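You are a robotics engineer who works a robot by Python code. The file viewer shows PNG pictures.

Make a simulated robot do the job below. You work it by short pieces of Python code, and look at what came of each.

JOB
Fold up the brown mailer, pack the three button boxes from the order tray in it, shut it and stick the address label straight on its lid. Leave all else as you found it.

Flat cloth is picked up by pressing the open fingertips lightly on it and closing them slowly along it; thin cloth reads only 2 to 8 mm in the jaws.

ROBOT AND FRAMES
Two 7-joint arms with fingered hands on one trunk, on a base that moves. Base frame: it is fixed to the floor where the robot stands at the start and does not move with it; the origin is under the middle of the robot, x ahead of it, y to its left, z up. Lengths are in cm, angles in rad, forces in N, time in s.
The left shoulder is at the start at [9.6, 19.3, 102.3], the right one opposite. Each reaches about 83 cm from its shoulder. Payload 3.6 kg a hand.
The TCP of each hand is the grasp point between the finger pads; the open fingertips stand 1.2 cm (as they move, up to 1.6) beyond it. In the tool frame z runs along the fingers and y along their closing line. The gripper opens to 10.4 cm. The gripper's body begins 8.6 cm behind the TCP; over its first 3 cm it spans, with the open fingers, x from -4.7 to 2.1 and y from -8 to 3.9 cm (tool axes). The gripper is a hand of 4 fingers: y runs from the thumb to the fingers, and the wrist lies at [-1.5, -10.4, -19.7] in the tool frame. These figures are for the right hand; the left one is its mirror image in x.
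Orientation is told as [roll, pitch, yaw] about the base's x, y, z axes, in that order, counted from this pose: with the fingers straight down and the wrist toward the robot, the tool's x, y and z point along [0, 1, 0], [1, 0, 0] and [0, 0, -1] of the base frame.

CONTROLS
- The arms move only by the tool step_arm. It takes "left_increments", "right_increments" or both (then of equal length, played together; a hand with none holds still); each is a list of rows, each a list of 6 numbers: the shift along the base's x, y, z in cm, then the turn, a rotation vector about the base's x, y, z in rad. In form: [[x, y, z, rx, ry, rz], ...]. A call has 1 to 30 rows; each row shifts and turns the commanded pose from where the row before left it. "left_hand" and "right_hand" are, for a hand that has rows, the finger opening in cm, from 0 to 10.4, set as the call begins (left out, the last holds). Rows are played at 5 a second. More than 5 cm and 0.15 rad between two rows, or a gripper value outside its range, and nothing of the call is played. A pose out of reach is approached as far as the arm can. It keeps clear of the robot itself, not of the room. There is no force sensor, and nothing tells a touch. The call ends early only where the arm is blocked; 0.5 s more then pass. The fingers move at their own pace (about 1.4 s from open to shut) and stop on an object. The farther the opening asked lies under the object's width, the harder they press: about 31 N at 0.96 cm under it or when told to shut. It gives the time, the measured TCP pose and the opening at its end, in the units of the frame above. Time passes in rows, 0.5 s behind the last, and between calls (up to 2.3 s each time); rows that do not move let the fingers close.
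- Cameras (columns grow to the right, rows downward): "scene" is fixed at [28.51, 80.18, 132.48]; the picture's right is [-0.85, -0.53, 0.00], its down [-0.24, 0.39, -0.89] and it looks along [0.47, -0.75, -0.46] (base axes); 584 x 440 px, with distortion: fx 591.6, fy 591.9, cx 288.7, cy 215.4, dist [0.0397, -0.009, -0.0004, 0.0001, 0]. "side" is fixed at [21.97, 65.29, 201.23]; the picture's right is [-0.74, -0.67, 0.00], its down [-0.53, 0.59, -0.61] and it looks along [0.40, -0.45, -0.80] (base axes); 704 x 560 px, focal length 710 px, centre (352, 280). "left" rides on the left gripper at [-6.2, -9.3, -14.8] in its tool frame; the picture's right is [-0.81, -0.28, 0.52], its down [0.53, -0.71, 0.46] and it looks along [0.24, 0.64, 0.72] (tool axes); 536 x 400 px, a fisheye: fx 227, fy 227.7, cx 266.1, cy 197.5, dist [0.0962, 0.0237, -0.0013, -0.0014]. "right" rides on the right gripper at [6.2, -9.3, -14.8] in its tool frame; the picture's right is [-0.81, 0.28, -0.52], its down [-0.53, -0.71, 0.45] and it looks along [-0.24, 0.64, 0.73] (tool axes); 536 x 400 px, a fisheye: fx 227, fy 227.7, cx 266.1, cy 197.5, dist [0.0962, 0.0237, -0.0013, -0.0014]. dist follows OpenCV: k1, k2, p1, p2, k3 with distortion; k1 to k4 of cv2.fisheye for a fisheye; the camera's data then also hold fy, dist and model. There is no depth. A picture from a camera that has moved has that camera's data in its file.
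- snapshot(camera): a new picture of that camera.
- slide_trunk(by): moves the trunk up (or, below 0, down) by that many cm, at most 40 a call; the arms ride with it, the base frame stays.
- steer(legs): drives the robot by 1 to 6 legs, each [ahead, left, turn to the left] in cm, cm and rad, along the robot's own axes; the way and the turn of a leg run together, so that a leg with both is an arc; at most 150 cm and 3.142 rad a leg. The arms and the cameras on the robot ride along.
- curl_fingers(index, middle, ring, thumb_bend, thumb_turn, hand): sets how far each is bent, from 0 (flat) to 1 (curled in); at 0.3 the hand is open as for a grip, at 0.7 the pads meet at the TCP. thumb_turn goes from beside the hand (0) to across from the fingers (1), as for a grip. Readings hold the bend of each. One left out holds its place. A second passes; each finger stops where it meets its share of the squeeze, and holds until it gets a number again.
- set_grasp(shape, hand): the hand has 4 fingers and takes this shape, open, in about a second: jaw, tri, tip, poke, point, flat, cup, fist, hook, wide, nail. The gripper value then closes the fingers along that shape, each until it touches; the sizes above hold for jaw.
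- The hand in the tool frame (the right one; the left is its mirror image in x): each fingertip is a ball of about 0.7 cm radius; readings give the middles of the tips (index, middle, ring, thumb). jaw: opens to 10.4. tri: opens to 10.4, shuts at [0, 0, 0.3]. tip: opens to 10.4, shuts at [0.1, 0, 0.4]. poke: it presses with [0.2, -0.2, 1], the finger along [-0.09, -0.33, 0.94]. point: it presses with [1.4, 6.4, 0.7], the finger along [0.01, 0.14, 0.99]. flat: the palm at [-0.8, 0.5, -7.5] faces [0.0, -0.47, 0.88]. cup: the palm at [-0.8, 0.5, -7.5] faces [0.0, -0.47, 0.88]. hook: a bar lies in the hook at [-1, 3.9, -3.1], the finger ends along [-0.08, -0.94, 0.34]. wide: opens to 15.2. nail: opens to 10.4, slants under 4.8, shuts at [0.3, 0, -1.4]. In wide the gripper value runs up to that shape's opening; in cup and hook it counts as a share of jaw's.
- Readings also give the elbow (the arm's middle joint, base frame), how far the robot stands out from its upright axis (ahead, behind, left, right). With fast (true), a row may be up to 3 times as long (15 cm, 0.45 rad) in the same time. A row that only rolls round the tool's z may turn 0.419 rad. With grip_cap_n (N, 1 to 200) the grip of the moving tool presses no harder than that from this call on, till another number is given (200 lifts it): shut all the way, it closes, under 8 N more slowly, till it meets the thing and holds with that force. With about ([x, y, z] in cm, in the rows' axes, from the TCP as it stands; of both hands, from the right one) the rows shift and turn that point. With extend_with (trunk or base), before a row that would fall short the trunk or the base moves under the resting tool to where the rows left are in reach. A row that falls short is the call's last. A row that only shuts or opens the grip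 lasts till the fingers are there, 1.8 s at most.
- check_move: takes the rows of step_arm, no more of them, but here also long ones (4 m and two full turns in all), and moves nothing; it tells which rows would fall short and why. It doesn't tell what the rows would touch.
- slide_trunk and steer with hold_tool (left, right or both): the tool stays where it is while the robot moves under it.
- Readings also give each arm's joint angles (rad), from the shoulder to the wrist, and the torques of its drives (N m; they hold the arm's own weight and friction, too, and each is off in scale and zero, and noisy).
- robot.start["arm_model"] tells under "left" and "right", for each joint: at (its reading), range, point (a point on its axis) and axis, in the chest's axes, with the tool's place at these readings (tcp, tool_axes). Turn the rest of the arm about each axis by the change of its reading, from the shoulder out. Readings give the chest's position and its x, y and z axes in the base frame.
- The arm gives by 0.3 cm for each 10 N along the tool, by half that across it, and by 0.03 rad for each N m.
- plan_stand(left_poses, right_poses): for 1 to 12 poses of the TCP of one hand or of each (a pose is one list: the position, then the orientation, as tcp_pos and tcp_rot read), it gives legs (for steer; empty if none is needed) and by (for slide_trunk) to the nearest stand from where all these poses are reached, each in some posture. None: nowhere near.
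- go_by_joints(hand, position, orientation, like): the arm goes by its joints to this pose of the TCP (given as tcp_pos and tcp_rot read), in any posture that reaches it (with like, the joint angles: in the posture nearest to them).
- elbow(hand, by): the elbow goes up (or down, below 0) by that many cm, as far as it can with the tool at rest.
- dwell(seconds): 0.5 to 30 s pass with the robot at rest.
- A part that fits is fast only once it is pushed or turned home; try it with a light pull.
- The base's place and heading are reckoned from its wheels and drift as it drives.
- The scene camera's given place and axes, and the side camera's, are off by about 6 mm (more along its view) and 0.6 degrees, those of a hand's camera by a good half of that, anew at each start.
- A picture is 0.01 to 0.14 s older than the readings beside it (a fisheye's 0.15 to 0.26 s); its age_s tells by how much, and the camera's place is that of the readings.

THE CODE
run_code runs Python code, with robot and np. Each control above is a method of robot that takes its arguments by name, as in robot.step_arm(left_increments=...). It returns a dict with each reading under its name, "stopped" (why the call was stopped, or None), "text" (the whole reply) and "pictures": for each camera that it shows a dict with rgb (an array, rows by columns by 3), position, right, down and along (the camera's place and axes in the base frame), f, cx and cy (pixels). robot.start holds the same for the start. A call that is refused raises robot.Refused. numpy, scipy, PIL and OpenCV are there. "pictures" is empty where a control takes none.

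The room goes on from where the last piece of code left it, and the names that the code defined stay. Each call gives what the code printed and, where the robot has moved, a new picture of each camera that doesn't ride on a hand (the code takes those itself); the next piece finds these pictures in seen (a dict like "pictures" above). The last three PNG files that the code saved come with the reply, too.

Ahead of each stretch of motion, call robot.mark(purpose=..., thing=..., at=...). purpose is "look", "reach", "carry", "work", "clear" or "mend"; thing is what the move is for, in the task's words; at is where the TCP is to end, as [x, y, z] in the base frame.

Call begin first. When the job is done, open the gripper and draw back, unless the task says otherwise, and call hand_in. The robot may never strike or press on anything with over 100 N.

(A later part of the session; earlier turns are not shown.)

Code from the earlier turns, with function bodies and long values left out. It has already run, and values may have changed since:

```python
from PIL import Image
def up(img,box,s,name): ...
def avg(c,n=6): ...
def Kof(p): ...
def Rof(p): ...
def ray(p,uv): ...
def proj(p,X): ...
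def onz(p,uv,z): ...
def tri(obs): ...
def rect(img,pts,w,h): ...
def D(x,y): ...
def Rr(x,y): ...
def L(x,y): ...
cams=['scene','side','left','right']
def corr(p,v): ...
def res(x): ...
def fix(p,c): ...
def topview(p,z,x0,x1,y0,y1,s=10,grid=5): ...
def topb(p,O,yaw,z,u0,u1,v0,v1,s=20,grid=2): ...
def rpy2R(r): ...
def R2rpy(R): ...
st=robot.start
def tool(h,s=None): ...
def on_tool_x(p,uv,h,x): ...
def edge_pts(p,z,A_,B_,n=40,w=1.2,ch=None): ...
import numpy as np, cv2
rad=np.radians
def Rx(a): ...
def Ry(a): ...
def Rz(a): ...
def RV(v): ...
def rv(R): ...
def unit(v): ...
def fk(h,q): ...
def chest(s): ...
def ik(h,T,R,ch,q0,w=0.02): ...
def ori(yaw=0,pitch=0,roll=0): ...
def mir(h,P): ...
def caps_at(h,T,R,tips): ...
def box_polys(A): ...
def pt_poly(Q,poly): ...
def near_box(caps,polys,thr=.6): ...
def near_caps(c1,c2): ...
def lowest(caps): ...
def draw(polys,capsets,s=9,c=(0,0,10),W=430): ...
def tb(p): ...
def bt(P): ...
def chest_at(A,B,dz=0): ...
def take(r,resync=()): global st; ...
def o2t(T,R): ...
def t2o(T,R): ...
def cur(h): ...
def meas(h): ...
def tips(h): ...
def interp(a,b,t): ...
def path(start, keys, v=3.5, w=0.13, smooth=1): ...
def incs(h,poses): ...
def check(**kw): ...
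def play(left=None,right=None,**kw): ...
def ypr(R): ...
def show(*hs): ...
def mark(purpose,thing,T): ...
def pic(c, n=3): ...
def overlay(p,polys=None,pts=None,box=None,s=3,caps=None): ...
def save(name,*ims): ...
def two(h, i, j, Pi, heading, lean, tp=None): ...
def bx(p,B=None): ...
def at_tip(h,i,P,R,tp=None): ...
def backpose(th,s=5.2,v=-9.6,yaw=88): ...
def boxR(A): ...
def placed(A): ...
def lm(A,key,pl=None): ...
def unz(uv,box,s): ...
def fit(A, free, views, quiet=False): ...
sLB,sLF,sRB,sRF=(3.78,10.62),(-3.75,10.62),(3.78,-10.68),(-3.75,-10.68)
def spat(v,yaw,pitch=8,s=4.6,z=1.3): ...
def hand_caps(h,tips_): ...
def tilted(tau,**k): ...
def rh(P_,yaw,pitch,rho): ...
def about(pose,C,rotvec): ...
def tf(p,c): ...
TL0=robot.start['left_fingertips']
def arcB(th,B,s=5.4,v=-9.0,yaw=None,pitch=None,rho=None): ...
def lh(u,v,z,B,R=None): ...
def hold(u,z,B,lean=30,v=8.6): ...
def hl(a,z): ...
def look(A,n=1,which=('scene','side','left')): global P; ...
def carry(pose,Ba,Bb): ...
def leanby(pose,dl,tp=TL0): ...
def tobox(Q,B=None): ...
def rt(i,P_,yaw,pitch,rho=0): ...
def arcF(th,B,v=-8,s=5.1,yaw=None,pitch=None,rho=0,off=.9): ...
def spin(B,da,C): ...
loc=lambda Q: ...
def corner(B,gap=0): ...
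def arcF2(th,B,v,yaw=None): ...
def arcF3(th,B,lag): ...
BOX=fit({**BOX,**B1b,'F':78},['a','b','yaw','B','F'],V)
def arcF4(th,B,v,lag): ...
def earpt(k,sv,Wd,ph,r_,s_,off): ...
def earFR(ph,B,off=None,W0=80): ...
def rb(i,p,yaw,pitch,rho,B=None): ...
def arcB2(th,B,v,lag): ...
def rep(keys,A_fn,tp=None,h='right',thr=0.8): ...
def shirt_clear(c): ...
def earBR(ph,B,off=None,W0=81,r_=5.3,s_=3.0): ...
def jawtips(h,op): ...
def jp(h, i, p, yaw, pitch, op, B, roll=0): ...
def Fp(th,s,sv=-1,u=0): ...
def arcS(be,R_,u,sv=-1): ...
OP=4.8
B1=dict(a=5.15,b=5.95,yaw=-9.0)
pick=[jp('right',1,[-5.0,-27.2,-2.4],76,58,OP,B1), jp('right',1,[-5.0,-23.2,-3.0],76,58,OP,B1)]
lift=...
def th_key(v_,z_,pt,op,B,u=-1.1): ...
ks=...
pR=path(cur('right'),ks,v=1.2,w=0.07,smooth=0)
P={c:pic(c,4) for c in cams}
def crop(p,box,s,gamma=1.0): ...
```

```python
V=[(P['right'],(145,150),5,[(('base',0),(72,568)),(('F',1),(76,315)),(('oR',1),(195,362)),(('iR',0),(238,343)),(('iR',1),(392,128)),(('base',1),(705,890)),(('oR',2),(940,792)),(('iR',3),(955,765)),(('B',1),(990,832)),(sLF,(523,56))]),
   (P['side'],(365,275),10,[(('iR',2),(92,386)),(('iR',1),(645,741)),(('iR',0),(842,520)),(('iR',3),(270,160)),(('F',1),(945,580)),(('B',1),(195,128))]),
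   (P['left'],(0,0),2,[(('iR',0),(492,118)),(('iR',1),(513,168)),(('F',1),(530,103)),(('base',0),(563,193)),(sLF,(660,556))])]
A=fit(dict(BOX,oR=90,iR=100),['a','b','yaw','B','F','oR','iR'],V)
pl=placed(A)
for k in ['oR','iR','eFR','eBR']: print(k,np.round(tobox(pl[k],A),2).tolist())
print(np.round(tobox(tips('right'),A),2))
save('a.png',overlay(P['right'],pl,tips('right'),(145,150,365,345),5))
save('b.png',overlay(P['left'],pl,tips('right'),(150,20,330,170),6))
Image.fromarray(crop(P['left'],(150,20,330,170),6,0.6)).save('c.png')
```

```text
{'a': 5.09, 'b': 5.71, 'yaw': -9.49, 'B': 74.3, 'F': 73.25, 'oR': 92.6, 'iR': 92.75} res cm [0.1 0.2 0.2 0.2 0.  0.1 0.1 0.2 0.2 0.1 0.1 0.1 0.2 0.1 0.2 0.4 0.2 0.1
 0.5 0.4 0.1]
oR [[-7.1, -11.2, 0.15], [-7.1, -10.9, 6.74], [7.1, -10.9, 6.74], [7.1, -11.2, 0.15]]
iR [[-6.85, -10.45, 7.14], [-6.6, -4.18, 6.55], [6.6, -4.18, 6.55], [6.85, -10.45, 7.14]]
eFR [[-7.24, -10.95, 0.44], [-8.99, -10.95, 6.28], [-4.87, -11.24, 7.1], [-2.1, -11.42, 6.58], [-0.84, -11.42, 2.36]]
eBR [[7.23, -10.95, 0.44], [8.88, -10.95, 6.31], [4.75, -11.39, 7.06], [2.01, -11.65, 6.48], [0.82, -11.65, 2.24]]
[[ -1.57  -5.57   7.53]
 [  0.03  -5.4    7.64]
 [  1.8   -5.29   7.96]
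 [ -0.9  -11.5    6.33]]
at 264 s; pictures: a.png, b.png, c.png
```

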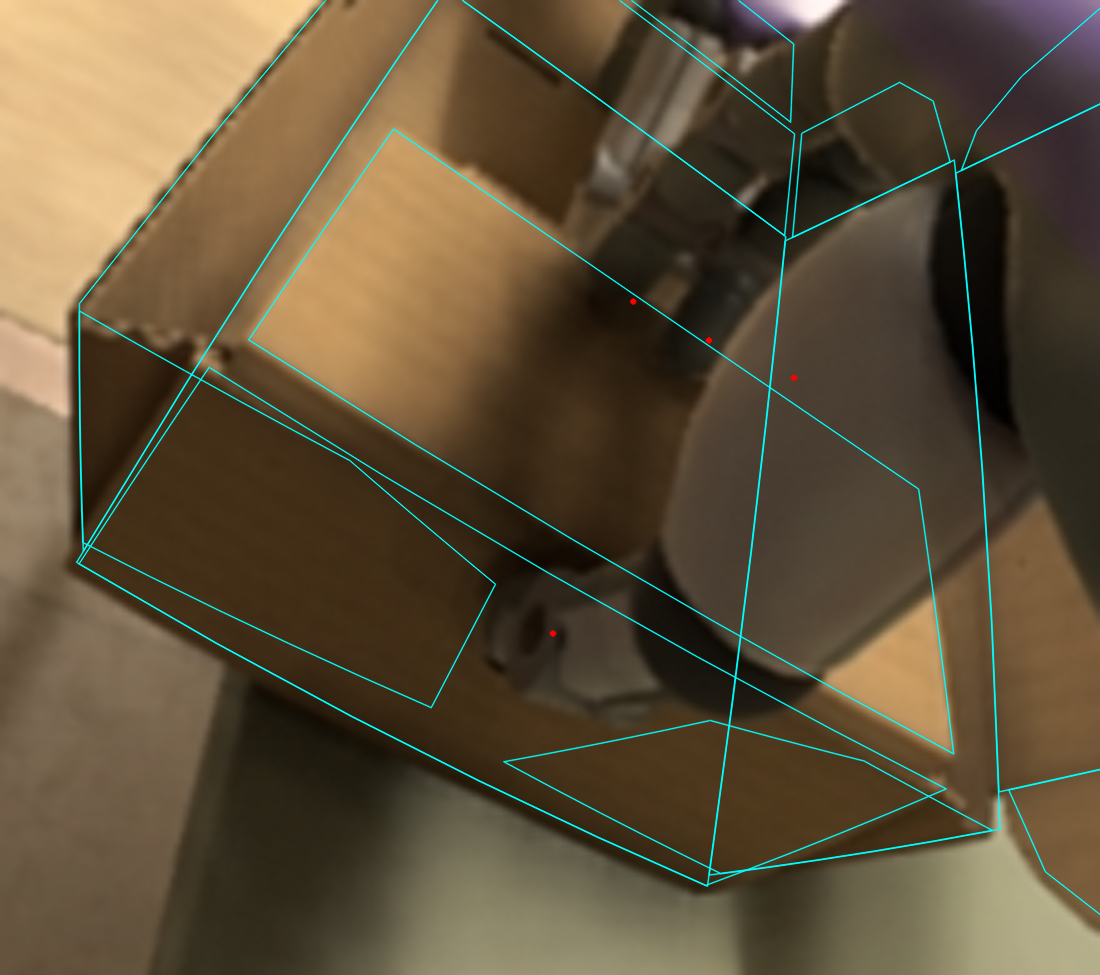

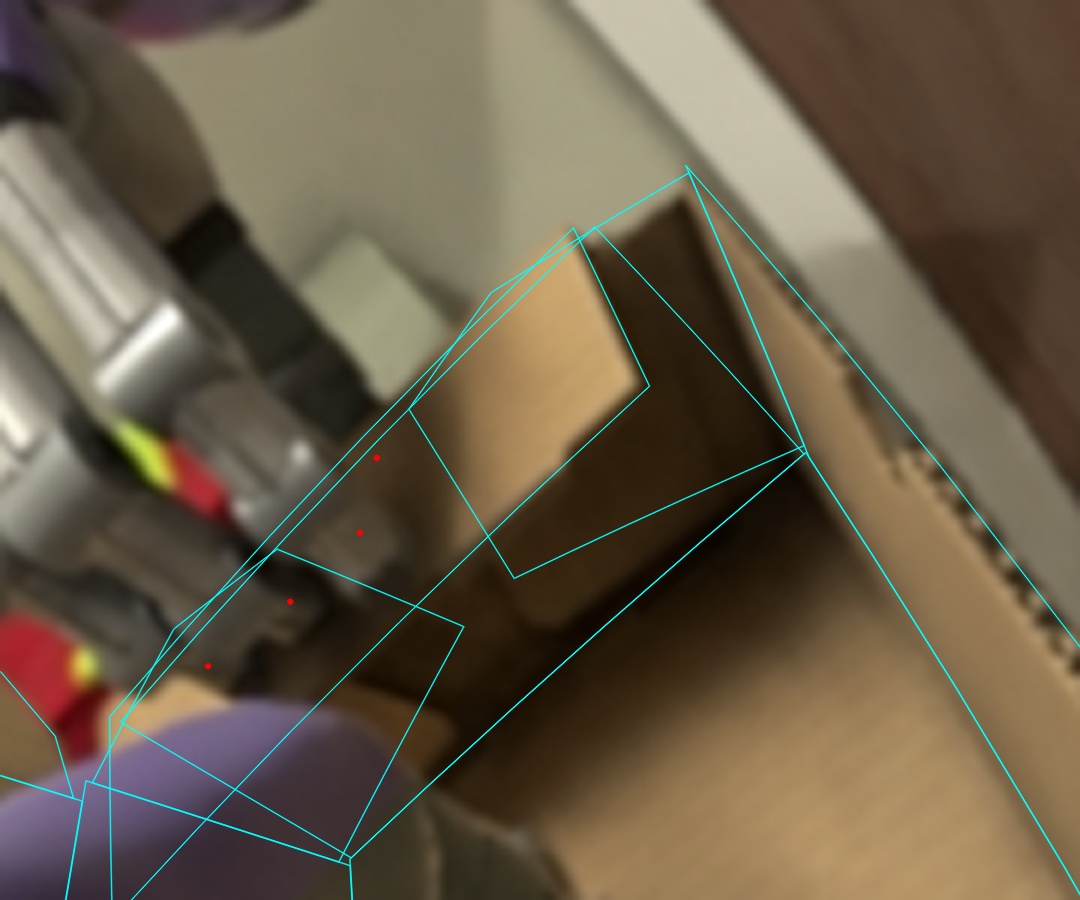

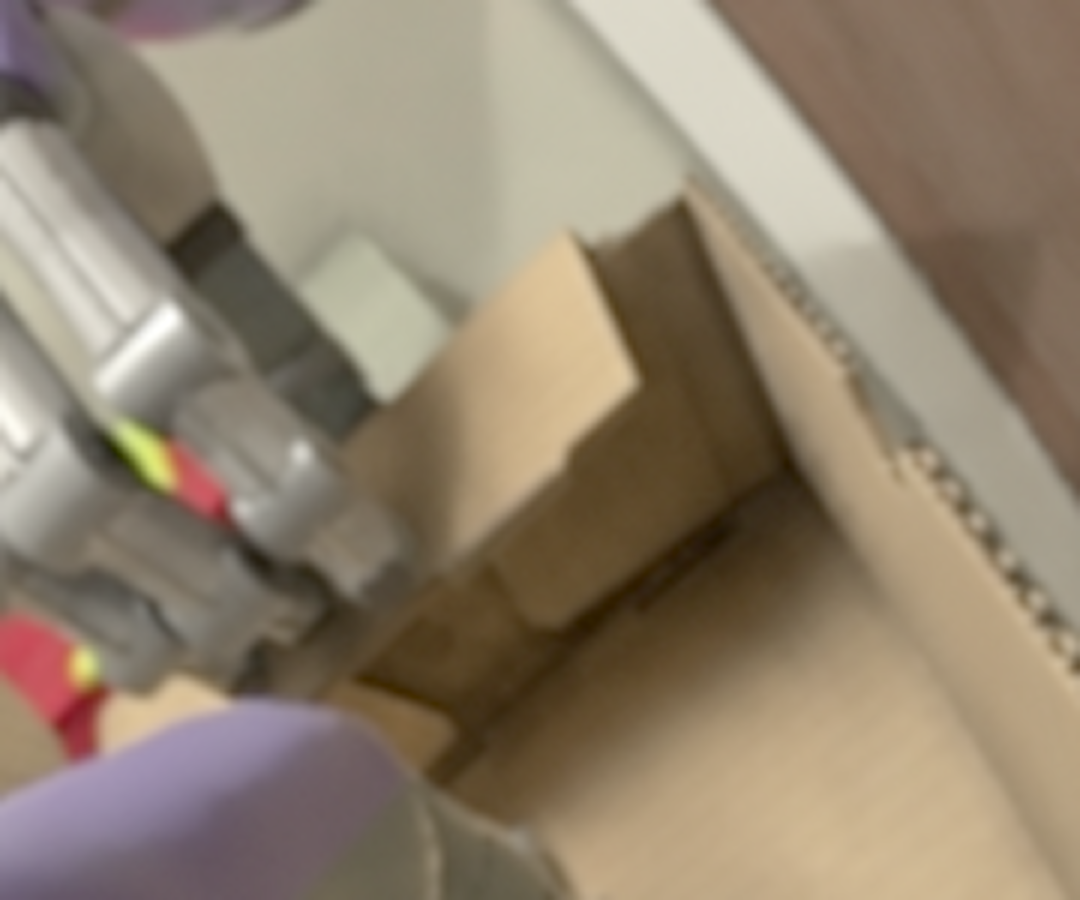

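```python
V2=[(P['left'],(150,20),6,[(('eFR',4),(550,630)),(('eBR',4),(458,735)),(('base',0),(790,462))])]
A2=fit(dict(A,eFR=95,eBR=105),['eFR','eBR'],V2)
pl=placed(A2)
for k in ['eFR','eBR']: print(k,np.round(tobox(pl[k],A),2).tolist())
save('b.png',overlay(P['left'],pl,tips('right'),(150,20,330,170),6))
Image.fromarray(crop(P['left'],(195,85,300,165),10,0.45)).save('c.png')
```

```text
{'eFR': 109.83, 'eBR': 114.5} res cm [0.1 0.1 0.4]
eFR [[-7.24, -10.95, 0.44], [-8.99, -10.95, 6.28], [-5.1, -9.53, 7.03], [-2.47, -8.68, 6.47], [-1.2, -8.68, 2.25]]
eBR [[7.23, -10.95, 0.44], [8.88, -10.95, 6.31], [5.09, -9.21, 6.96], [2.55, -8.17, 6.32], [1.36, -8.17, 2.09]]
at 264 s; pictures: b.png, c.png
```

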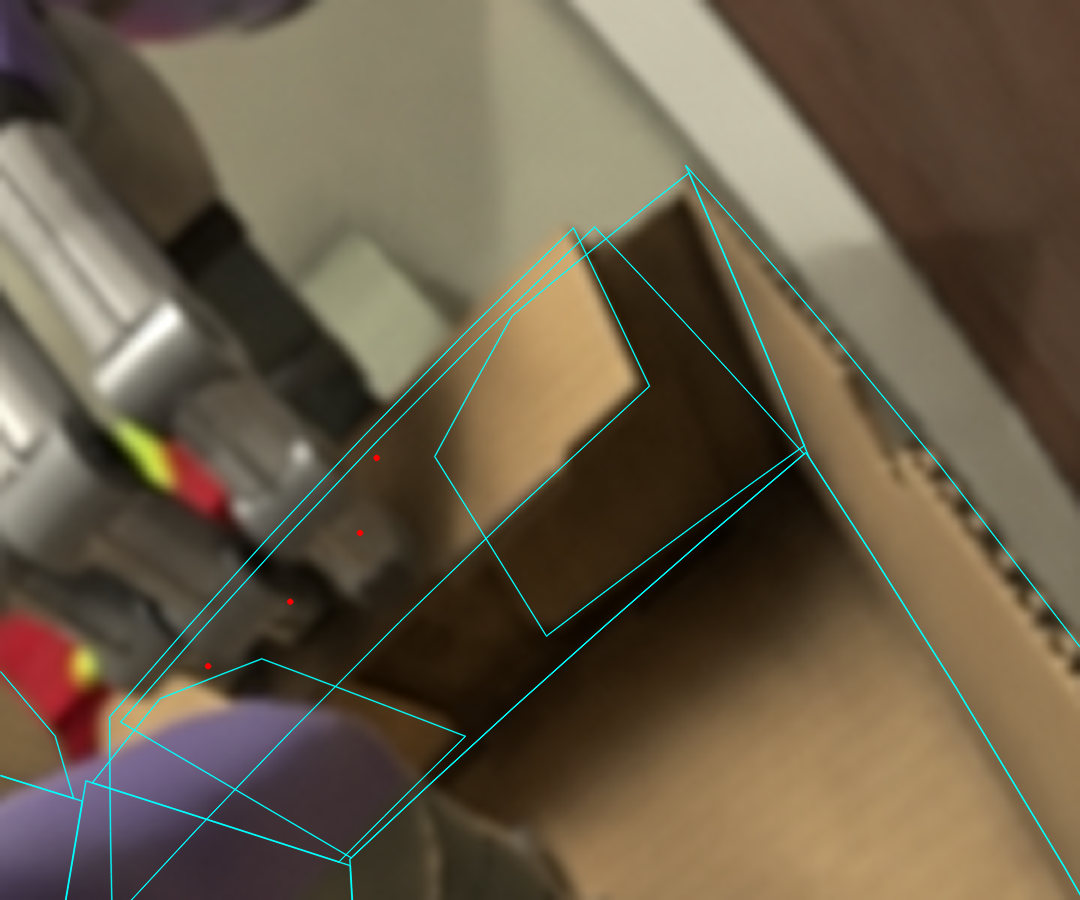

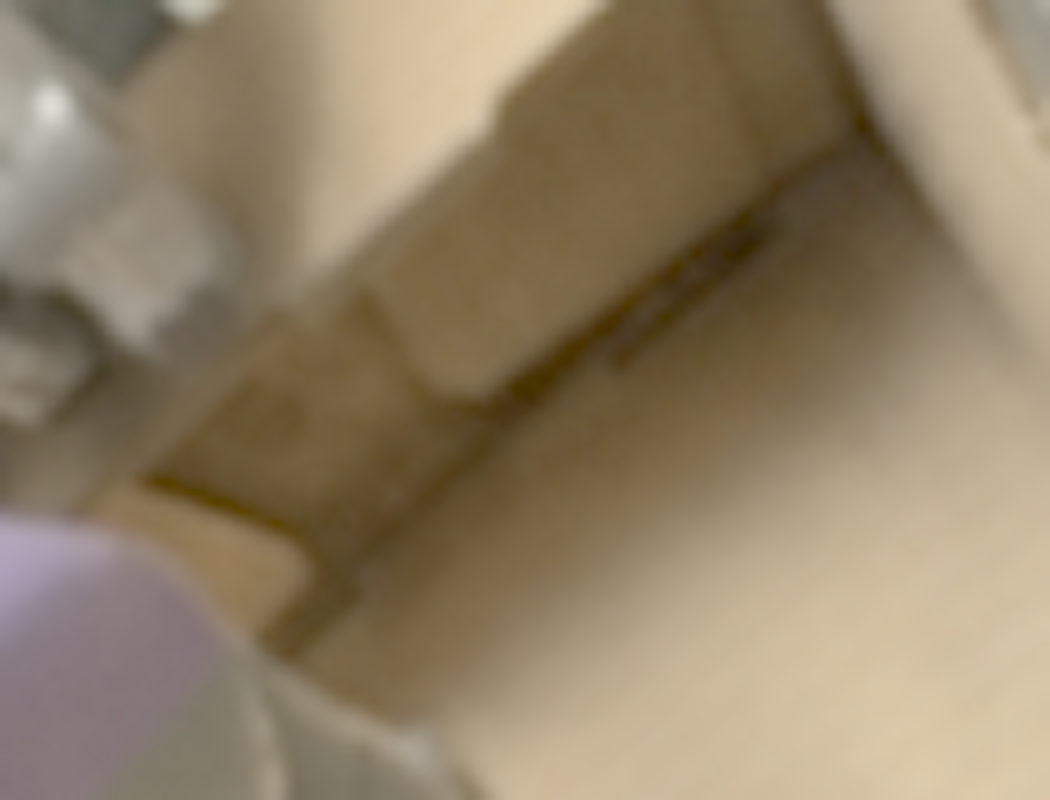

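```python
B1=dict(a=5.1,b=5.8,yaw=-9.4); BOX.update(B1); BOX.update(F=73.5,B=74.3,oR=92.6,iR=93,eFR=110,eBR=114)
def lp(i,p,pitch,lean,op=10.4,yaw=-90,B=None): return jp('left',i,p,yaw,pitch,op,B or B1,lean)
def fw(W,s=5.4,off=.83,v=-6): w=rad(W); return [-7.15-s*np.cos(w)-off*np.sin(w),v,.12+s*np.sin(w)-off*np.cos(w)]
up1=[lp(2,[2.7,0.2,4.0],1,8),lp(2,[0.5,0.2,8.0],3,10),lp(2,[-4,-0.8,9.6],5,12),lp(2,[-9.5,-3.5,9.2],7,14),lp(2,[-11.2,-6,6.6],8,16),lp(2,fw(70,off=1.2),8,16)]
push=[lp(2,fw(80),8,16),lp(2,fw(91,off=.6),8,16)]
cr=caps_at('right',*meas('right'),st['right_fingertips'])
for k in path(cur('left'),up1+push,v=2.5,smooth=0):
    c=caps_at('left',k[0],k[1],TL0); print(np.round(tobox(k[0]+(k[1]@np.array(TL0).T).T)[[0,2,3]],1).tolist(),near_caps(c,cr),near_box(c,placed(BOX),0.8))
tk=[lp(0,[-9,-2,13],12,12,1),lp(0,[0,2,25],18,8,1),lp(0,[10,3,29],20,4,1),lp(0,[16.5,3,27.5],20,0,1),lp(0,[16.5,3,23.3],20,0,1),lp(0,[6,3,24],20,0,1)]
check(left=up1+push+tk)
print(np.round(tobox(placed(BOX)['tuck']),1))
```

```text
[[-0.6, 0.2, 1.4], [2.8, 0.1, 2.2], [-0.3, 11.9, 1.4]] (3.9, 'middle1', 'middle2') {('index2', 'base'): 0.5, ('middle2', 'base'): 0.6, ('thumb2', 'base'): 0.6, ('thumb2', 'oL'): 0.4}
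[[-0.6, 0.4, 3.2], [2.7, 0.2, 4.0], [0.1, 12.1, 3.2]] (3.3, 'middle1', 'middle2') {}
[[-1.7, 0.3, 5.2], [1.6, 0.2, 6.0], [-1.0, 12.0, 4.9]] (2.5, 'middle1', 'middle1') {}
[[-2.8, 0.3, 7.1], [0.5, 0.2, 8.0], [-2.1, 12.0, 6.7]] (2.4, 'middle1', 'middle1') {}
[[-5.0, -0.2, 7.8], [-1.7, -0.3, 8.8], [-4.4, 11.5, 7.2]] (2.7, 'ring2', 'middle1') {}
[[-7.3, -0.7, 8.6], [-4.0, -0.8, 9.6], [-6.6, 11.0, 7.8]] (3.4, 'ring2', 'index1') {}
[[-9.1, -1.6, 8.4], [-5.8, -1.7, 9.5], [-8.4, 10.0, 7.5]] (4.0, 'ring2', 'index2') {('thumb2', 'F'): 0.4, ('thumb2', 'eFL'): 0.8}
[[-10.9, -2.5, 8.2], [-7.7, -2.6, 9.3], [-10.2, 9.1, 7.2]] (5.1, 'ring2', 'index2') {('thumb2', 'F'): 0.6}
[[-12.7, -3.5, 8.1], [-9.5, -3.5, 9.2], [-12.1, 8.2, 6.9]] (6.6, 'ring2', 'index2') {}
[[-13.6, -4.7, 6.7], [-10.3, -4.8, 7.9], [-12.9, 6.9, 5.4]] (7.3, 'ring2', 'index2') {}
[[-14.4, -6.0, 5.3], [-11.2, -6.0, 6.6], [-13.7, 5.6, 4.0]] (8.2, 'ring2', 'index2') {}
[[-13.3, -6.0, 3.5], [-10.1, -6.0, 4.8], [-12.7, 5.6, 2.2]] (7.5, 'ring2', 'index2') {('ring2', 'F'): 0.8}
[[-12.1, -6.0, 4.0], [-8.9, -6.0, 5.3], [-11.4, 5.6, 2.7]] (6.2, 'ring2', 'index2') {('ring2', 'F'): -0.6}
[[-10.8, -6.0, 4.3], [-7.6, -6.0, 5.5], [-10.2, 5.6, 2.9]] (4.9, 'ring2', 'index2') {('middle2', 'F'): -0.1, ('ring2', 'F'): 0.3, ('ring2', 'iR'): 0.5}
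left left hand would fall short: row 5, 11, 12, 13, 14 (row 5: joint 4 at its end (1 is at the shoulder); short by 1.1 cm and 0.017 rad; another posture of the arm reaches the last pose; with extend_with the robot looks for a place from which the rows are in reach)
left fingertips at the last pose, as now bent (base frame): [[71.2, 5.7, 106.0], [72.9, 5.8, 105.9], [74.6, 5.9, 106.2], [71.1, 16.9, 102.2]]
[[12.7 -9.7 19.8]
 [13.8 -9.7 24. ]
 [14.3 -8.  25.5]
 [14.3  8.  25.5]
 [13.8  9.7 24. ]
 [12.7  9.7 19.8]]
at 266 s; pictures: scene, side
```

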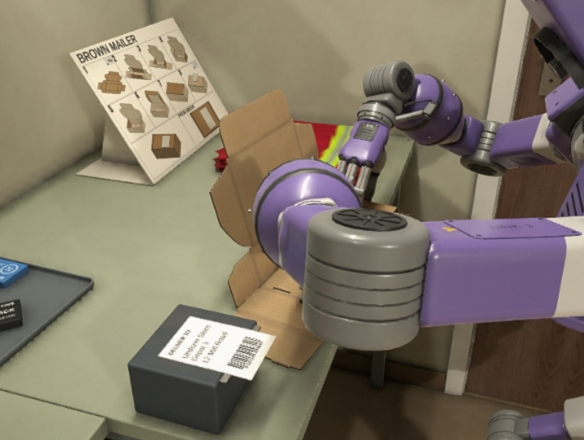

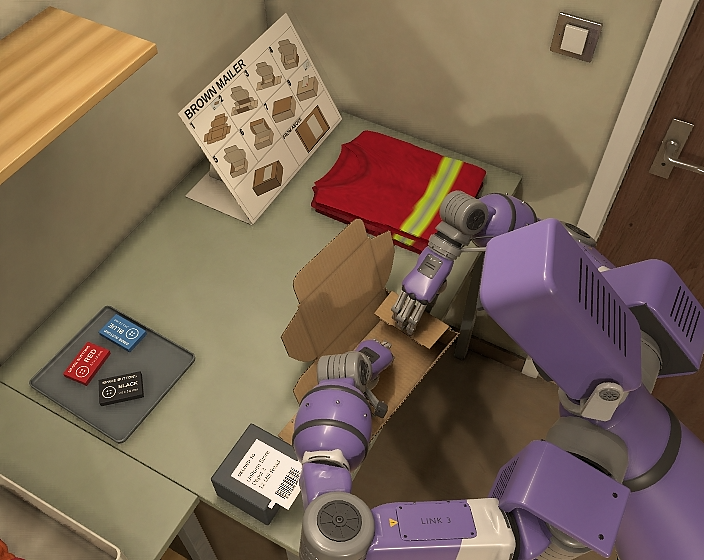

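```python
for j in robot.start['arm_model']['left']['joints'] if 'joints' in robot.start['arm_model']['left'] else []: print(j['range'],end=' ')
print(robot.start['arm_model']['left'].keys() if isinstance(robot.start['arm_model']['left'],dict) else '')
for pt,ln in [(8,3),(20,6)]:
    up1=[lp(2,[2.7,0.2,4.0],1,7),lp(2,[0.5,0.2,8.3],3,6),lp(2,[-4,-0.8,10],4,ln),lp(2,[-9.5,-3.5,9.8],6,ln),lp(2,[-11.2,-6,6.6],pt,ln),lp(2,fw(70,off=1.2),pt,ln)]
    push=[lp(2,fw(80),pt,ln),lp(2,fw(91,off=.6),pt,ln)]
    print(pt,ln); check(left=up1+push)
for pt,yw,ln in [(45,-90,0),(45,-70,10),(55,-90,0),(40,-100,0)]:
    tk=[lp(0,[-8,0,11],15,5,1),lp(0,[0,9,18],30,4,1,yw),lp(0,[9,14,22.5],pt,ln,1,yw),lp(0,[16,13,22.5],pt,ln,1,yw),lp(0,[16.5,6,22.5],pt,ln,1,yw),lp(0,[11,6,23],pt,ln,1,yw),lp(0,[6,6,23],pt,ln,1,yw)]
    print(pt,yw,ln); check(left=tk)
```

```text
dict_keys(['at', 'range', 'point', 'axis', 'slides', 'tcp', 'tool_axes'])
8 3
left every row is in reach
left fingertips at the last pose, as now bent (base frame): [[54.5, 0.0, 85.4], [56.2, 0.1, 85.4], [57.9, 0.2, 85.8], [54.3, 11.7, 84.0]]
20 6
left every row is in reach
left fingertips at the last pose, as now bent (base frame): [[54.5, -0.1, 85.2], [56.2, 0.0, 85.3], [57.9, 0.2, 85.8], [54.4, 11.0, 81.4]]
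45 -90 0
left left hand would fall short: row 4, 5, 6 (row 4: joint 2, 5 at its end (1 is at the shoulder); short by 5.7 cm and 0.0 rad; another posture of the arm reaches the last pose; with extend_with the robot looks for a place from which the rows are in reach)
left fingertips at the last pose, as now bent (base frame): [[70.9, 9.8, 106.7], [72.6, 9.8, 106.5], [74.3, 10.1, 106.9], [71.0, 18.3, 98.5]]
45 -70 10
left every row is in reach
left fingertips at the last pose, as now bent (base frame): [[72.0, 10.1, 106.7], [73.5, 10.8, 106.8], [74.8, 11.9, 107.3], [69.0, 18.1, 98.6]]
55 -90 0
left left hand would fall short: row 4, 5, 6 (row 4: joint 2, 5 at its end (1 is at the shoulder); short by 5.8 cm and 0.0 rad; another posture of the arm reaches the last pose; with extend_with the robot looks for a place from which the rows are in reach)
left fingertips at the last pose, as now bent (base frame): [[70.9, 10.5, 107.2], [72.6, 10.4, 107.1], [74.3, 10.8, 107.4], [71.0, 17.4, 97.6]]
40 -100 0
left left hand would fall short: row 3, 4, 5, 6, 7 (row 3: joint 2, 5 at its end (1 is at the shoulder); short by 2.6 cm and 0.035 rad; another posture of the arm reaches the last pose; with extend_with the robot looks for a place from which the rows are in reach)
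left fingertips at the last pose, as now bent (base frame): [[70.3, 9.6, 106.4], [72.0, 9.2, 106.2], [73.7, 9.2, 106.6], [71.9, 18.6, 99.0]]
at 270 s; pictures: scene, side
```

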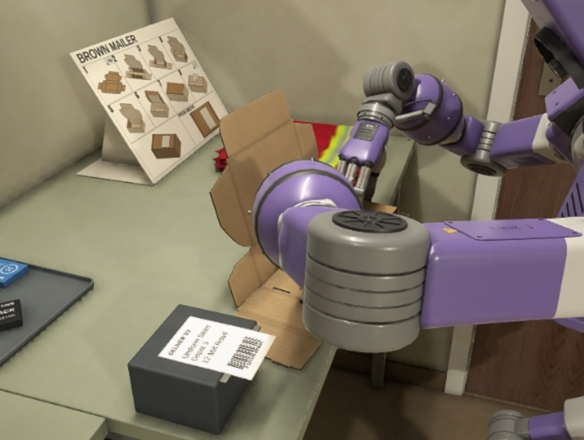

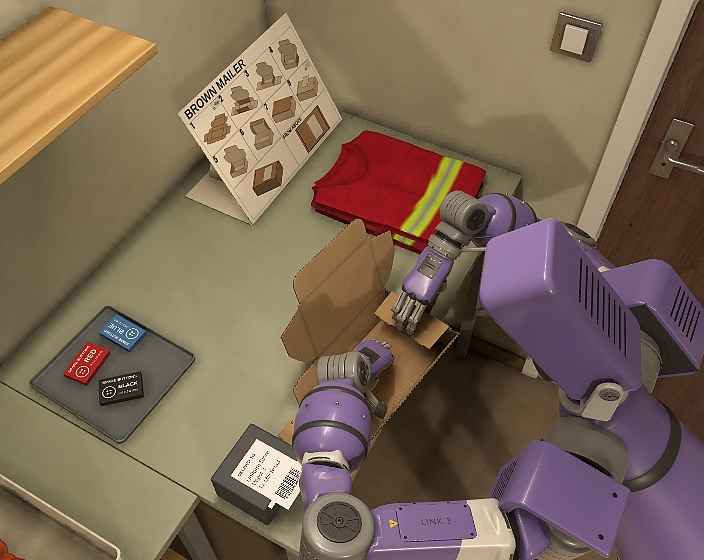

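```python
pt,ln=8,3
up1=[lp(2,[2.7,0.4,3.6],1,7)+(1.6,),lp(2,[0.5,0.6,8.3],3,6)+(2.6,),lp(2,[-4,-0.6,10.2],4,ln)+(3,),lp(2,[-9.5,-3.3,9.9],6,ln)+(3,),lp(2,[-11.4,-5.8,7.0],pt,ln)+(2.5,),lp(2,[-10.4,-6,5.2],pt,ln)+(1.5,)]
push=[lp(2,fw(80),pt,ln)+(0.6,),lp(2,fw(91,off=.55),pt,ln)+(0.5,)]
pL=path(cur('left'),up1+push,smooth=0)
kR=th_key(-11.9,5.3,13,OP,B1)
pR=path(cur('right'),[kR],v=0.4,smooth=0); pR=pR+[kR]*(len(pL)-len(pR))
print(len(pL))
mark('mend','front wall of the mailer',push[-1][0])
r=play(left=pL,right=pR)
show(); print(np.round(tobox(tips('right')),1),np.round(tobox(tips('left')),1))
look(dict(BOX,F=90,eFR=90),which=('side','right','left'))
```

```text
20
left tcp [-5.21  7.41  4.51] ypr [-100.     8.     2.7] err [-0.05  0.01 -0.04] [ 0.   0.3 -0.6] open 9.55 jaw [0.31, 0.3, 0.3, 0.34, 0.97]
   tips [[-6.74, 1.71, 5.1], [-5.19, 1.38, 4.97], [-3.83, 1.17, 5.43], [-4.13, 13.18, 3.48]] tool [[-0.53, 5.9, 0.21], [1.05, 5.94, 0.42], [2.44, 5.97, 0.03], [0.05, -5.96, 0.21]]
   q [-0.658, 2.417, 1.26, 2.246, 1.923, -0.588, -0.436] tq [11.34, -0.35, 6.62, -2.79, -0.43, 1.35, 0.17] elbow [-8. 48. 29.]
right tcp [ 2.75 -2.64  6.8 ] ypr [80.7 13.5 -1. ] err [0.18 0.1  0.79] [ 0.4 -1.  -0.1] open 4.85 jaw [0.5, 0.51, 0.55, 0.53, 1.0]
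   tips [[2.67, 0.7, 7.11], [4.43, 0.4, 7.24], [5.77, -0.47, 7.47], [2.34, -5.59, 5.85]] tool [[0.63, 3.27, 0.46], [-1.16, 3.28, 0.36], [-2.63, 2.71, 0.01], [-0.06, -3.12, 0.23]]
   q [1.293, 0.874, -0.354, 2.094, 1.723, -1.414, -0.524] tq [5.19, 3.71, -0.67, 2.66, 0.01, -1.04, 0.04] elbow [-18. -32.   8.]
[[ -1.6  -5.4   7.1]
 [  0.2  -5.4   7.2]
 [  1.7  -6.1   7.5]
 [ -0.9 -11.7   5.8]] [[-11.   -6.    5.1]
 [ -9.4  -6.    5. ]
 [ -8.1  -6.    5.4]
 [-10.3   5.8   3.5]]
at 276 s; pictures: scene, side, a.png, b.png, c.png
```

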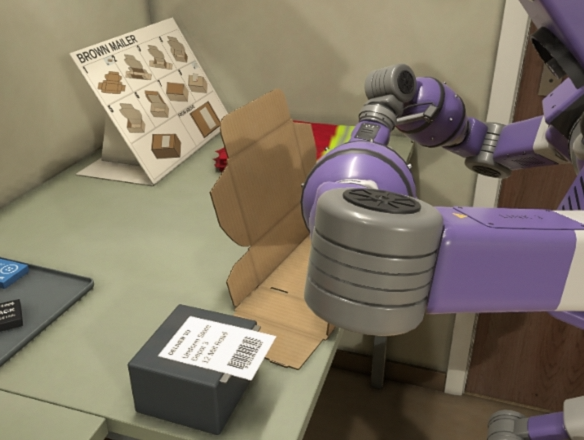

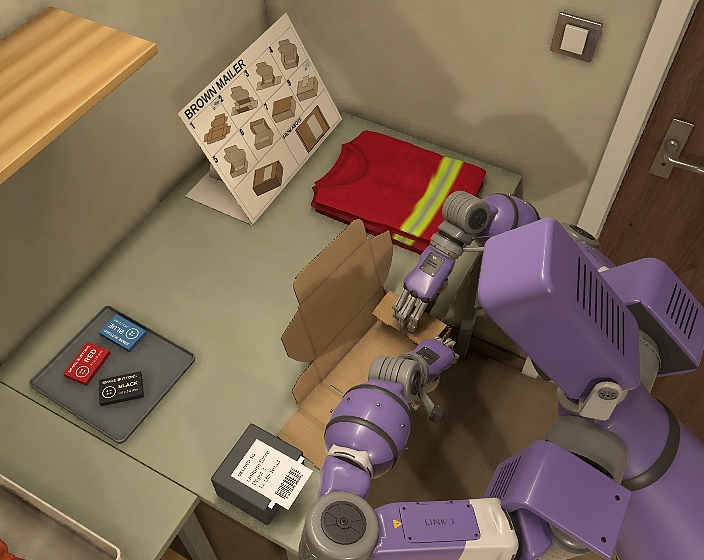

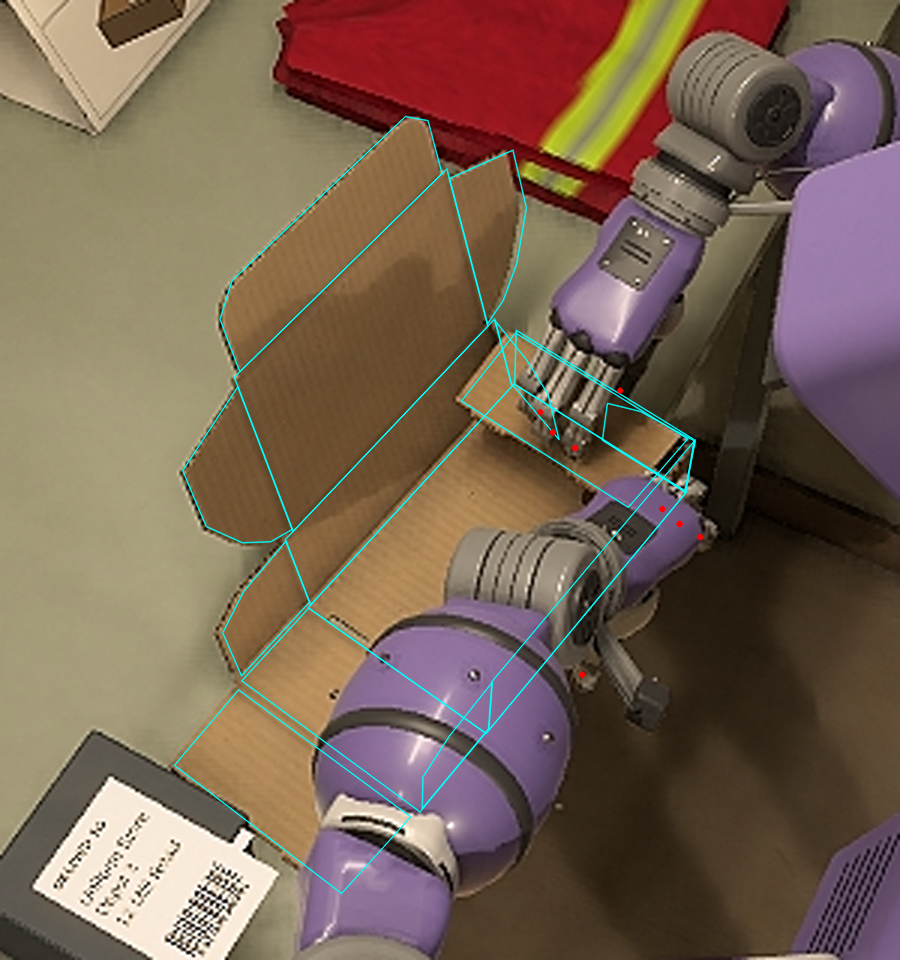

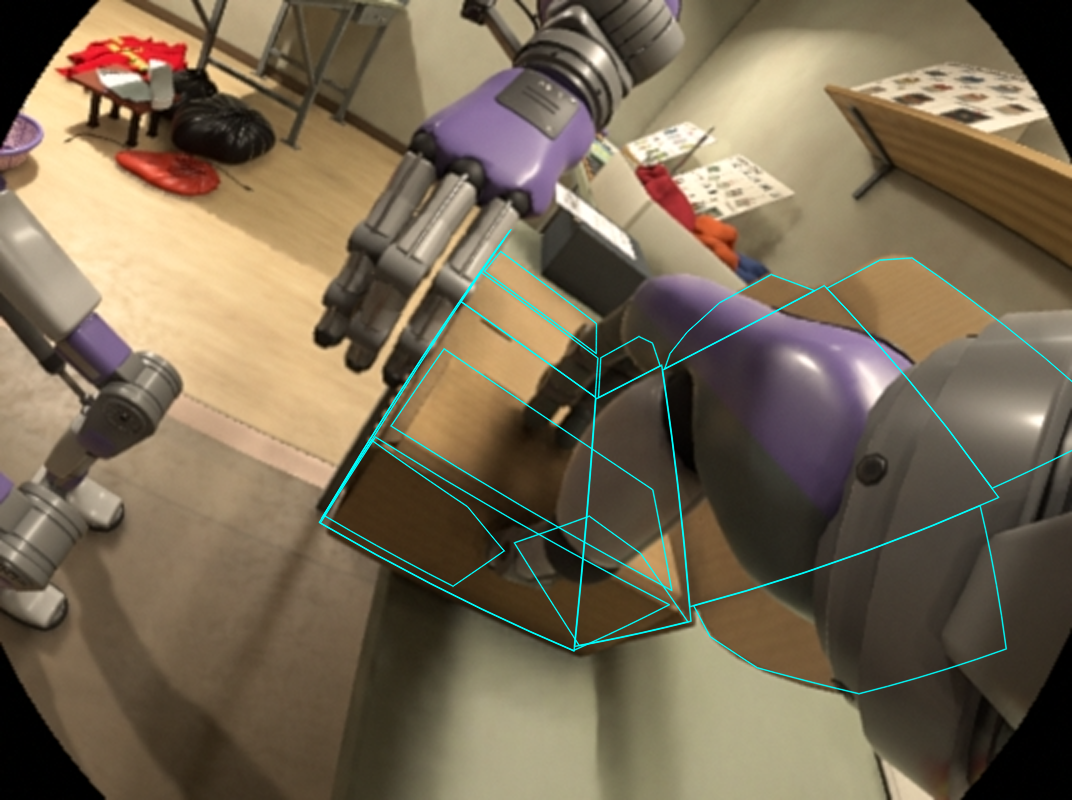

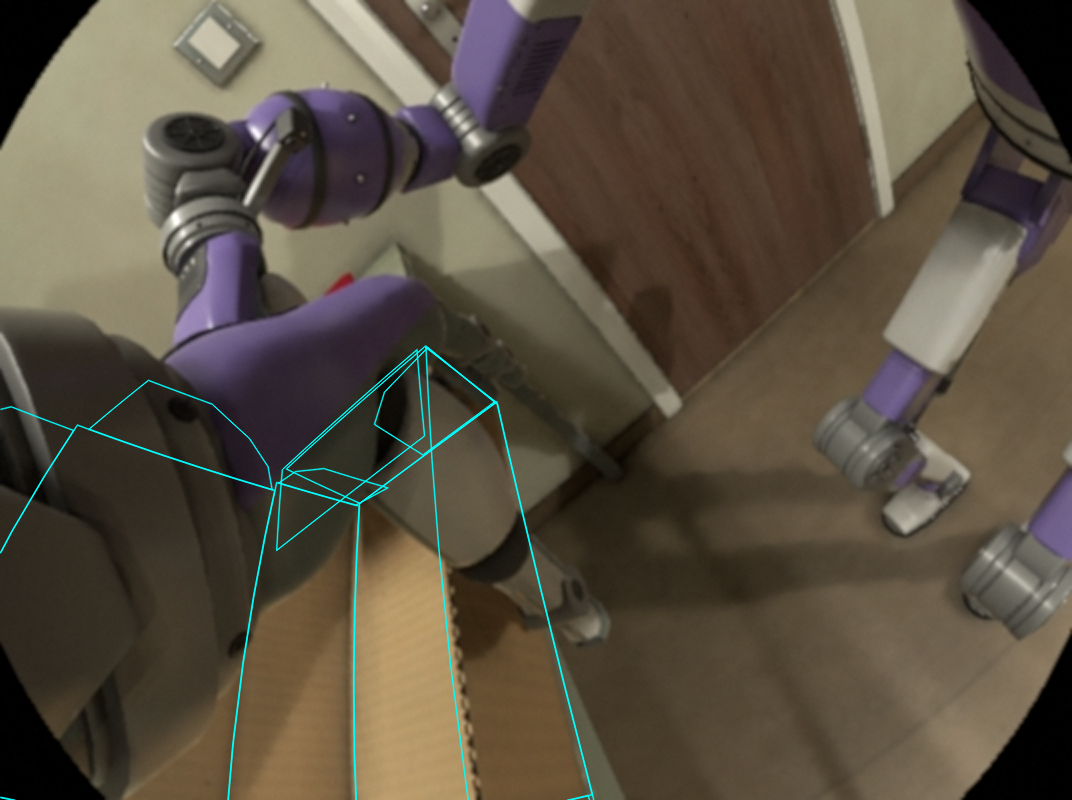

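```python
BOX.update(F=84,eFR=90,iR=97)
pt,yw,ln=45,-70,10
JT=jawtips('left',1.0)
def lq(p,pitch,lean,yaw): return lp(0,p,pitch,lean,1.0,yaw)
T0,R0=cur('left'); ub=bx([1,0,0],B1)-bx([0,0,0],B1)
tk=[(T0-1.0*ub,R0,0.35),(T0-2.4*ub+[0,0,.6],R0,0.9),lq([-11.5,1,11],16,5,-86)+(3.2,),lq([-3,9,18.5],30,7,-78)+(4,),lq([7,13.5,23.5],42,10,yw)+(4,),lq([14.5,13,24],pt,ln,yw)+(3.5,),lq([18,10.5,23.5],pt,ln,yw)+(3,),lq([18.2,6,23.2],pt,ln,yw)+(2,)]
pull=[lq([15,6,23.2],pt,ln,yw),lq([10.5,6,23.5],pt,ln,yw),lq([6.3,6,23.5],pt,ln,yw)]
pL=path(cur('left'),tk,smooth=0)
cr=caps_at('right',*meas('right'),st['right_fingertips'])
for k in pL+pull[:1]:
    c=caps_at('left',k[0],k[1],JT); print(np.round(tobox(k[0]+(k[1]@JT.T).T)[[0,2,3]],1).tolist(),near_caps(c,cr)[0],near_box(c,placed(BOX),1.5))
k=pull[-1]; c=caps_at('left',k[0],k[1],JT); print(near_caps(c,cr),near_box(c,placed(dict(BOX,B=88,lid=8,tuck=1)),1.5))
print(len(pL)); check(left=pL+pull)
```

```text
[[-11.3, -1.3, 4.3], [-7.9, -1.3, 4.9], [-10.7, 1.2, 4.1]] 5.1 {('middle1', 'F'): 1.5, ('middle2', 'F'): 1.1, ('ring1', 'F'): 1.0, ('ring2', 'F'): -0.6}
[[-11.6, -1.3, 4.3], [-8.3, -1.3, 4.9], [-11.0, 1.2, 4.1]] 5.5 {('middle2', 'F'): 1.5, ('ring1', 'F'): 1.0, ('ring2', 'F'): -0.3}
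[[-12.0, -1.3, 4.3], [-8.6, -1.3, 4.9], [-11.4, 1.2, 4.1]] 5.8 {('ring1', 'F'): 1.1, ('ring2', 'F'): 0.1}
[[-12.7, -1.3, 4.6], [-9.3, -1.3, 5.2], [-12.1, 1.2, 4.4]] 6.4 {('ring2', 'F'): 0.8}
[[-13.4, -1.3, 4.9], [-10.0, -1.3, 5.5], [-12.8, 1.2, 4.7]] 7.1 {('ring2', 'F'): 1.5}
[[-12.7, -0.6, 6.9], [-9.4, -0.5, 7.5], [-12.2, 1.9, 6.6]] 6.7 {('ring2', 'F'): 1.1}
[[-12.1, 0.2, 9.0], [-8.8, 0.4, 9.6], [-11.6, 2.7, 8.6]] 6.9 {}
[[-11.5, 1.0, 11.0], [-8.2, 1.3, 11.7], [-11.1, 3.5, 10.5]] 7.6 {}
[[-9.4, 3.0, 12.9], [-6.1, 3.5, 13.6], [-9.0, 5.5, 12.2]] 8.5 {}
[[-7.2, 5.0, 14.7], [-4.0, 5.7, 15.5], [-7.0, 7.4, 14.0]] 9.8 {}
[[-5.1, 7.0, 16.6], [-1.9, 7.8, 17.3], [-5.0, 9.4, 15.7]] 11.6 {}
[[-3.0, 9.0, 18.5], [0.2, 10.0, 19.2], [-2.9, 11.3, 17.4]] 13.7 {}
[[0.3, 10.5, 20.2], [3.4, 11.7, 20.9], [0.3, 12.8, 18.9]] 15.5 {}
[[3.7, 12.0, 21.8], [6.6, 13.4, 22.6], [3.6, 14.2, 20.5]] 17.9 {}
[[7.0, 13.5, 23.5], [9.9, 15.2, 24.3], [6.8, 15.6, 22.0]] 20.9 {}
[[9.5, 13.3, 23.7], [12.4, 15.0, 24.4], [9.4, 15.4, 22.1]] 21.7 {}
[[12.0, 13.2, 23.8], [14.9, 14.9, 24.6], [11.9, 15.2, 22.3]] 22.7 {}
[[14.5, 13.0, 24.0], [17.4, 14.7, 24.7], [14.4, 15.0, 22.4]] 23.8 {}
[[16.2, 11.8, 23.8], [19.1, 13.5, 24.5], [16.1, 13.8, 22.1]] 23.7 {}
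[[18.0, 10.5, 23.5], [20.9, 12.2, 24.2], [17.9, 12.5, 21.9]] 23.7 {}
[[18.1, 9.0, 23.4], [20.9, 10.7, 24.1], [17.9, 11.0, 21.8]] 22.7 {}
[[18.1, 7.5, 23.3], [21.0, 9.2, 24.0], [18.0, 9.5, 21.7]] 21.6 {}
[[18.2, 6.0, 23.2], [21.1, 7.7, 23.9], [18.1, 8.0, 21.6]] 20.7 {}
[[15.0, 6.0, 23.2], [17.9, 7.7, 23.9], [14.9, 8.0, 21.6]] 18.6 {('index1', 'tuck'): 0.7, ('index2', 'tuck'): -0.6, ('middle2', 'tuck'): 1.2, ('thumb2', 'tuck'): -0.7}
(14.7, 'index2', 'palm') {('index1', 'tuck'): 0.1, ('index2', 'tuck'): -0.4, ('thumb2', 'lid'): 0.6, ('thumb2', 'tuck'): -0.7}
23
left every row is in reach
left fingertips at the last pose, as now bent (base frame): [[72.3, 10.1, 107.2], [73.8, 10.9, 107.3], [75.0, 11.9, 107.8], [69.4, 18.1, 98.9]]
at 278 s; pictures: scene, side
```

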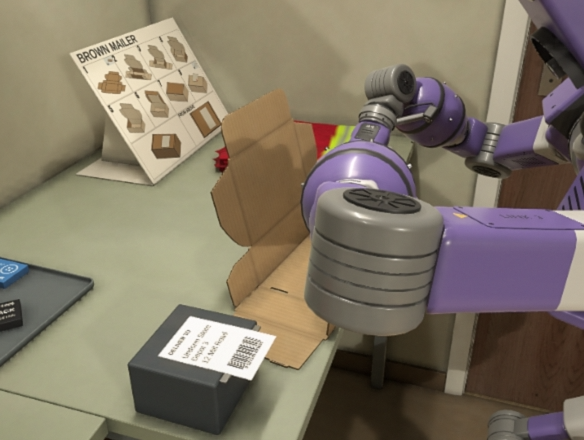

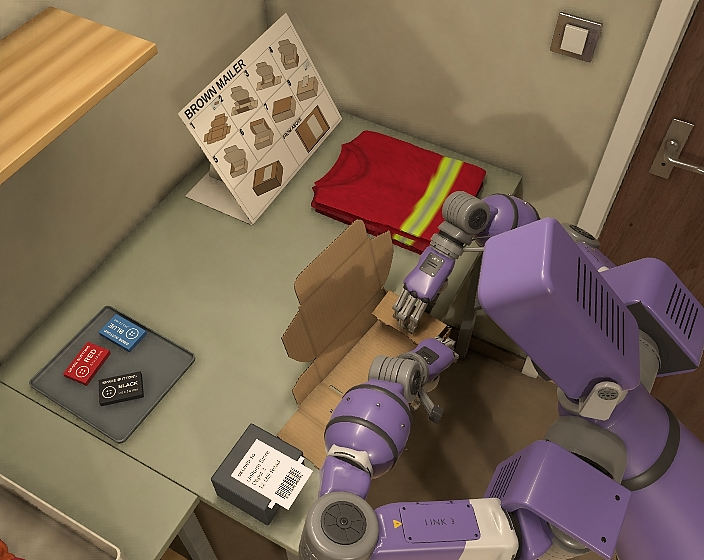

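```python
pull=[lq([15.5,6,23.2],pt,ln,yw)+(1.5,),lq([11,6,23.5],pt,ln,yw)+(1.5,),lq([7.0,6,23.5],pt,ln,yw)+(1.1,)]
pL=path(cur('left'),tk+pull,smooth=0)
kR=th_key(-11.9,5.5,17,OP,B1)
p_=path(cur('right'),[kR],v=0.3,smooth=0)
pR=[cur('right')]*19+p_; pR=pR+[kR]*(len(pL)-len(pR))
print(len(pL))
mark('mend','back wall of the mailer',pull[-1][0])
r=play(left=pL,right=pR,left_hand=1.0)
show(); print(np.round(tobox(tips('right')),1),np.round(tobox(tips('left')),1))
look(dict(BOX,B=88,lid=8,eBR=90),which=('side','right','scene'))
```

```text
33
left tcp [13.33 11.82 23.08] ypr [-79.1  45.1   9.8] err [ 0.04 -0.02  0.09] [-0.1  0.1  0.2] open 1.03 jaw [0.66, 0.66, 0.66, 0.66, 1.0]
   tips [[13.03, 10.56, 23.54], [14.62, 10.99, 23.78], [16.08, 11.75, 24.37], [13.38, 12.52, 21.98]] tool [[-0.61, 1.16, 0.42], [1.05, 1.24, 0.44], [2.73, 1.33, -0.03], [0.13, -1.26, 0.32]]
   q [-0.815, 2.183, 1.644, 1.859, 2.566, -0.428, -1.0] tq [12.48, 1.37, 7.4, 0.01, 0.37, 0.59, 0.11] elbow [-12.  53.  25.]
right tcp [ 2.56 -2.86  6.75] ypr [80.8 16.5 -0.3] err [-0.   -0.05  0.33] [-0.5 -0.2  0.1] open 4.72 jaw [0.49, 0.52, 0.55, 0.53, 1.0]
   tips [[2.46, 0.46, 7.24], [4.12, -0.12, 7.24], [5.57, -0.72, 7.53], [2.09, -5.76, 5.61]] tool [[0.63, 3.27, 0.46], [-1.1, 2.98, 0.38], [-2.63, 2.71, 0.01], [0.0, -3.14, 0.26]]
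   q [1.251, 0.892, -0.323, 2.087, 1.772, -1.375, -0.565] tq [9.42, 4.25, 3.17, 2.17, 0.17, 0.77, 0.05] elbow [-19. -33.   7.]
[[ -1.7  -5.7   7.2]
 [  0.   -6.    7.2]
 [  1.5  -6.4   7.5]
 [ -1.1 -11.9   5.6]] [[ 7.   6.  23.5]
 [ 8.5  6.7 23.8]
 [ 9.9  7.7 24.4]
 [ 7.1  8.  22. ]]
at 287 s; pictures: scene, side, a.png, b.png, c.png
```

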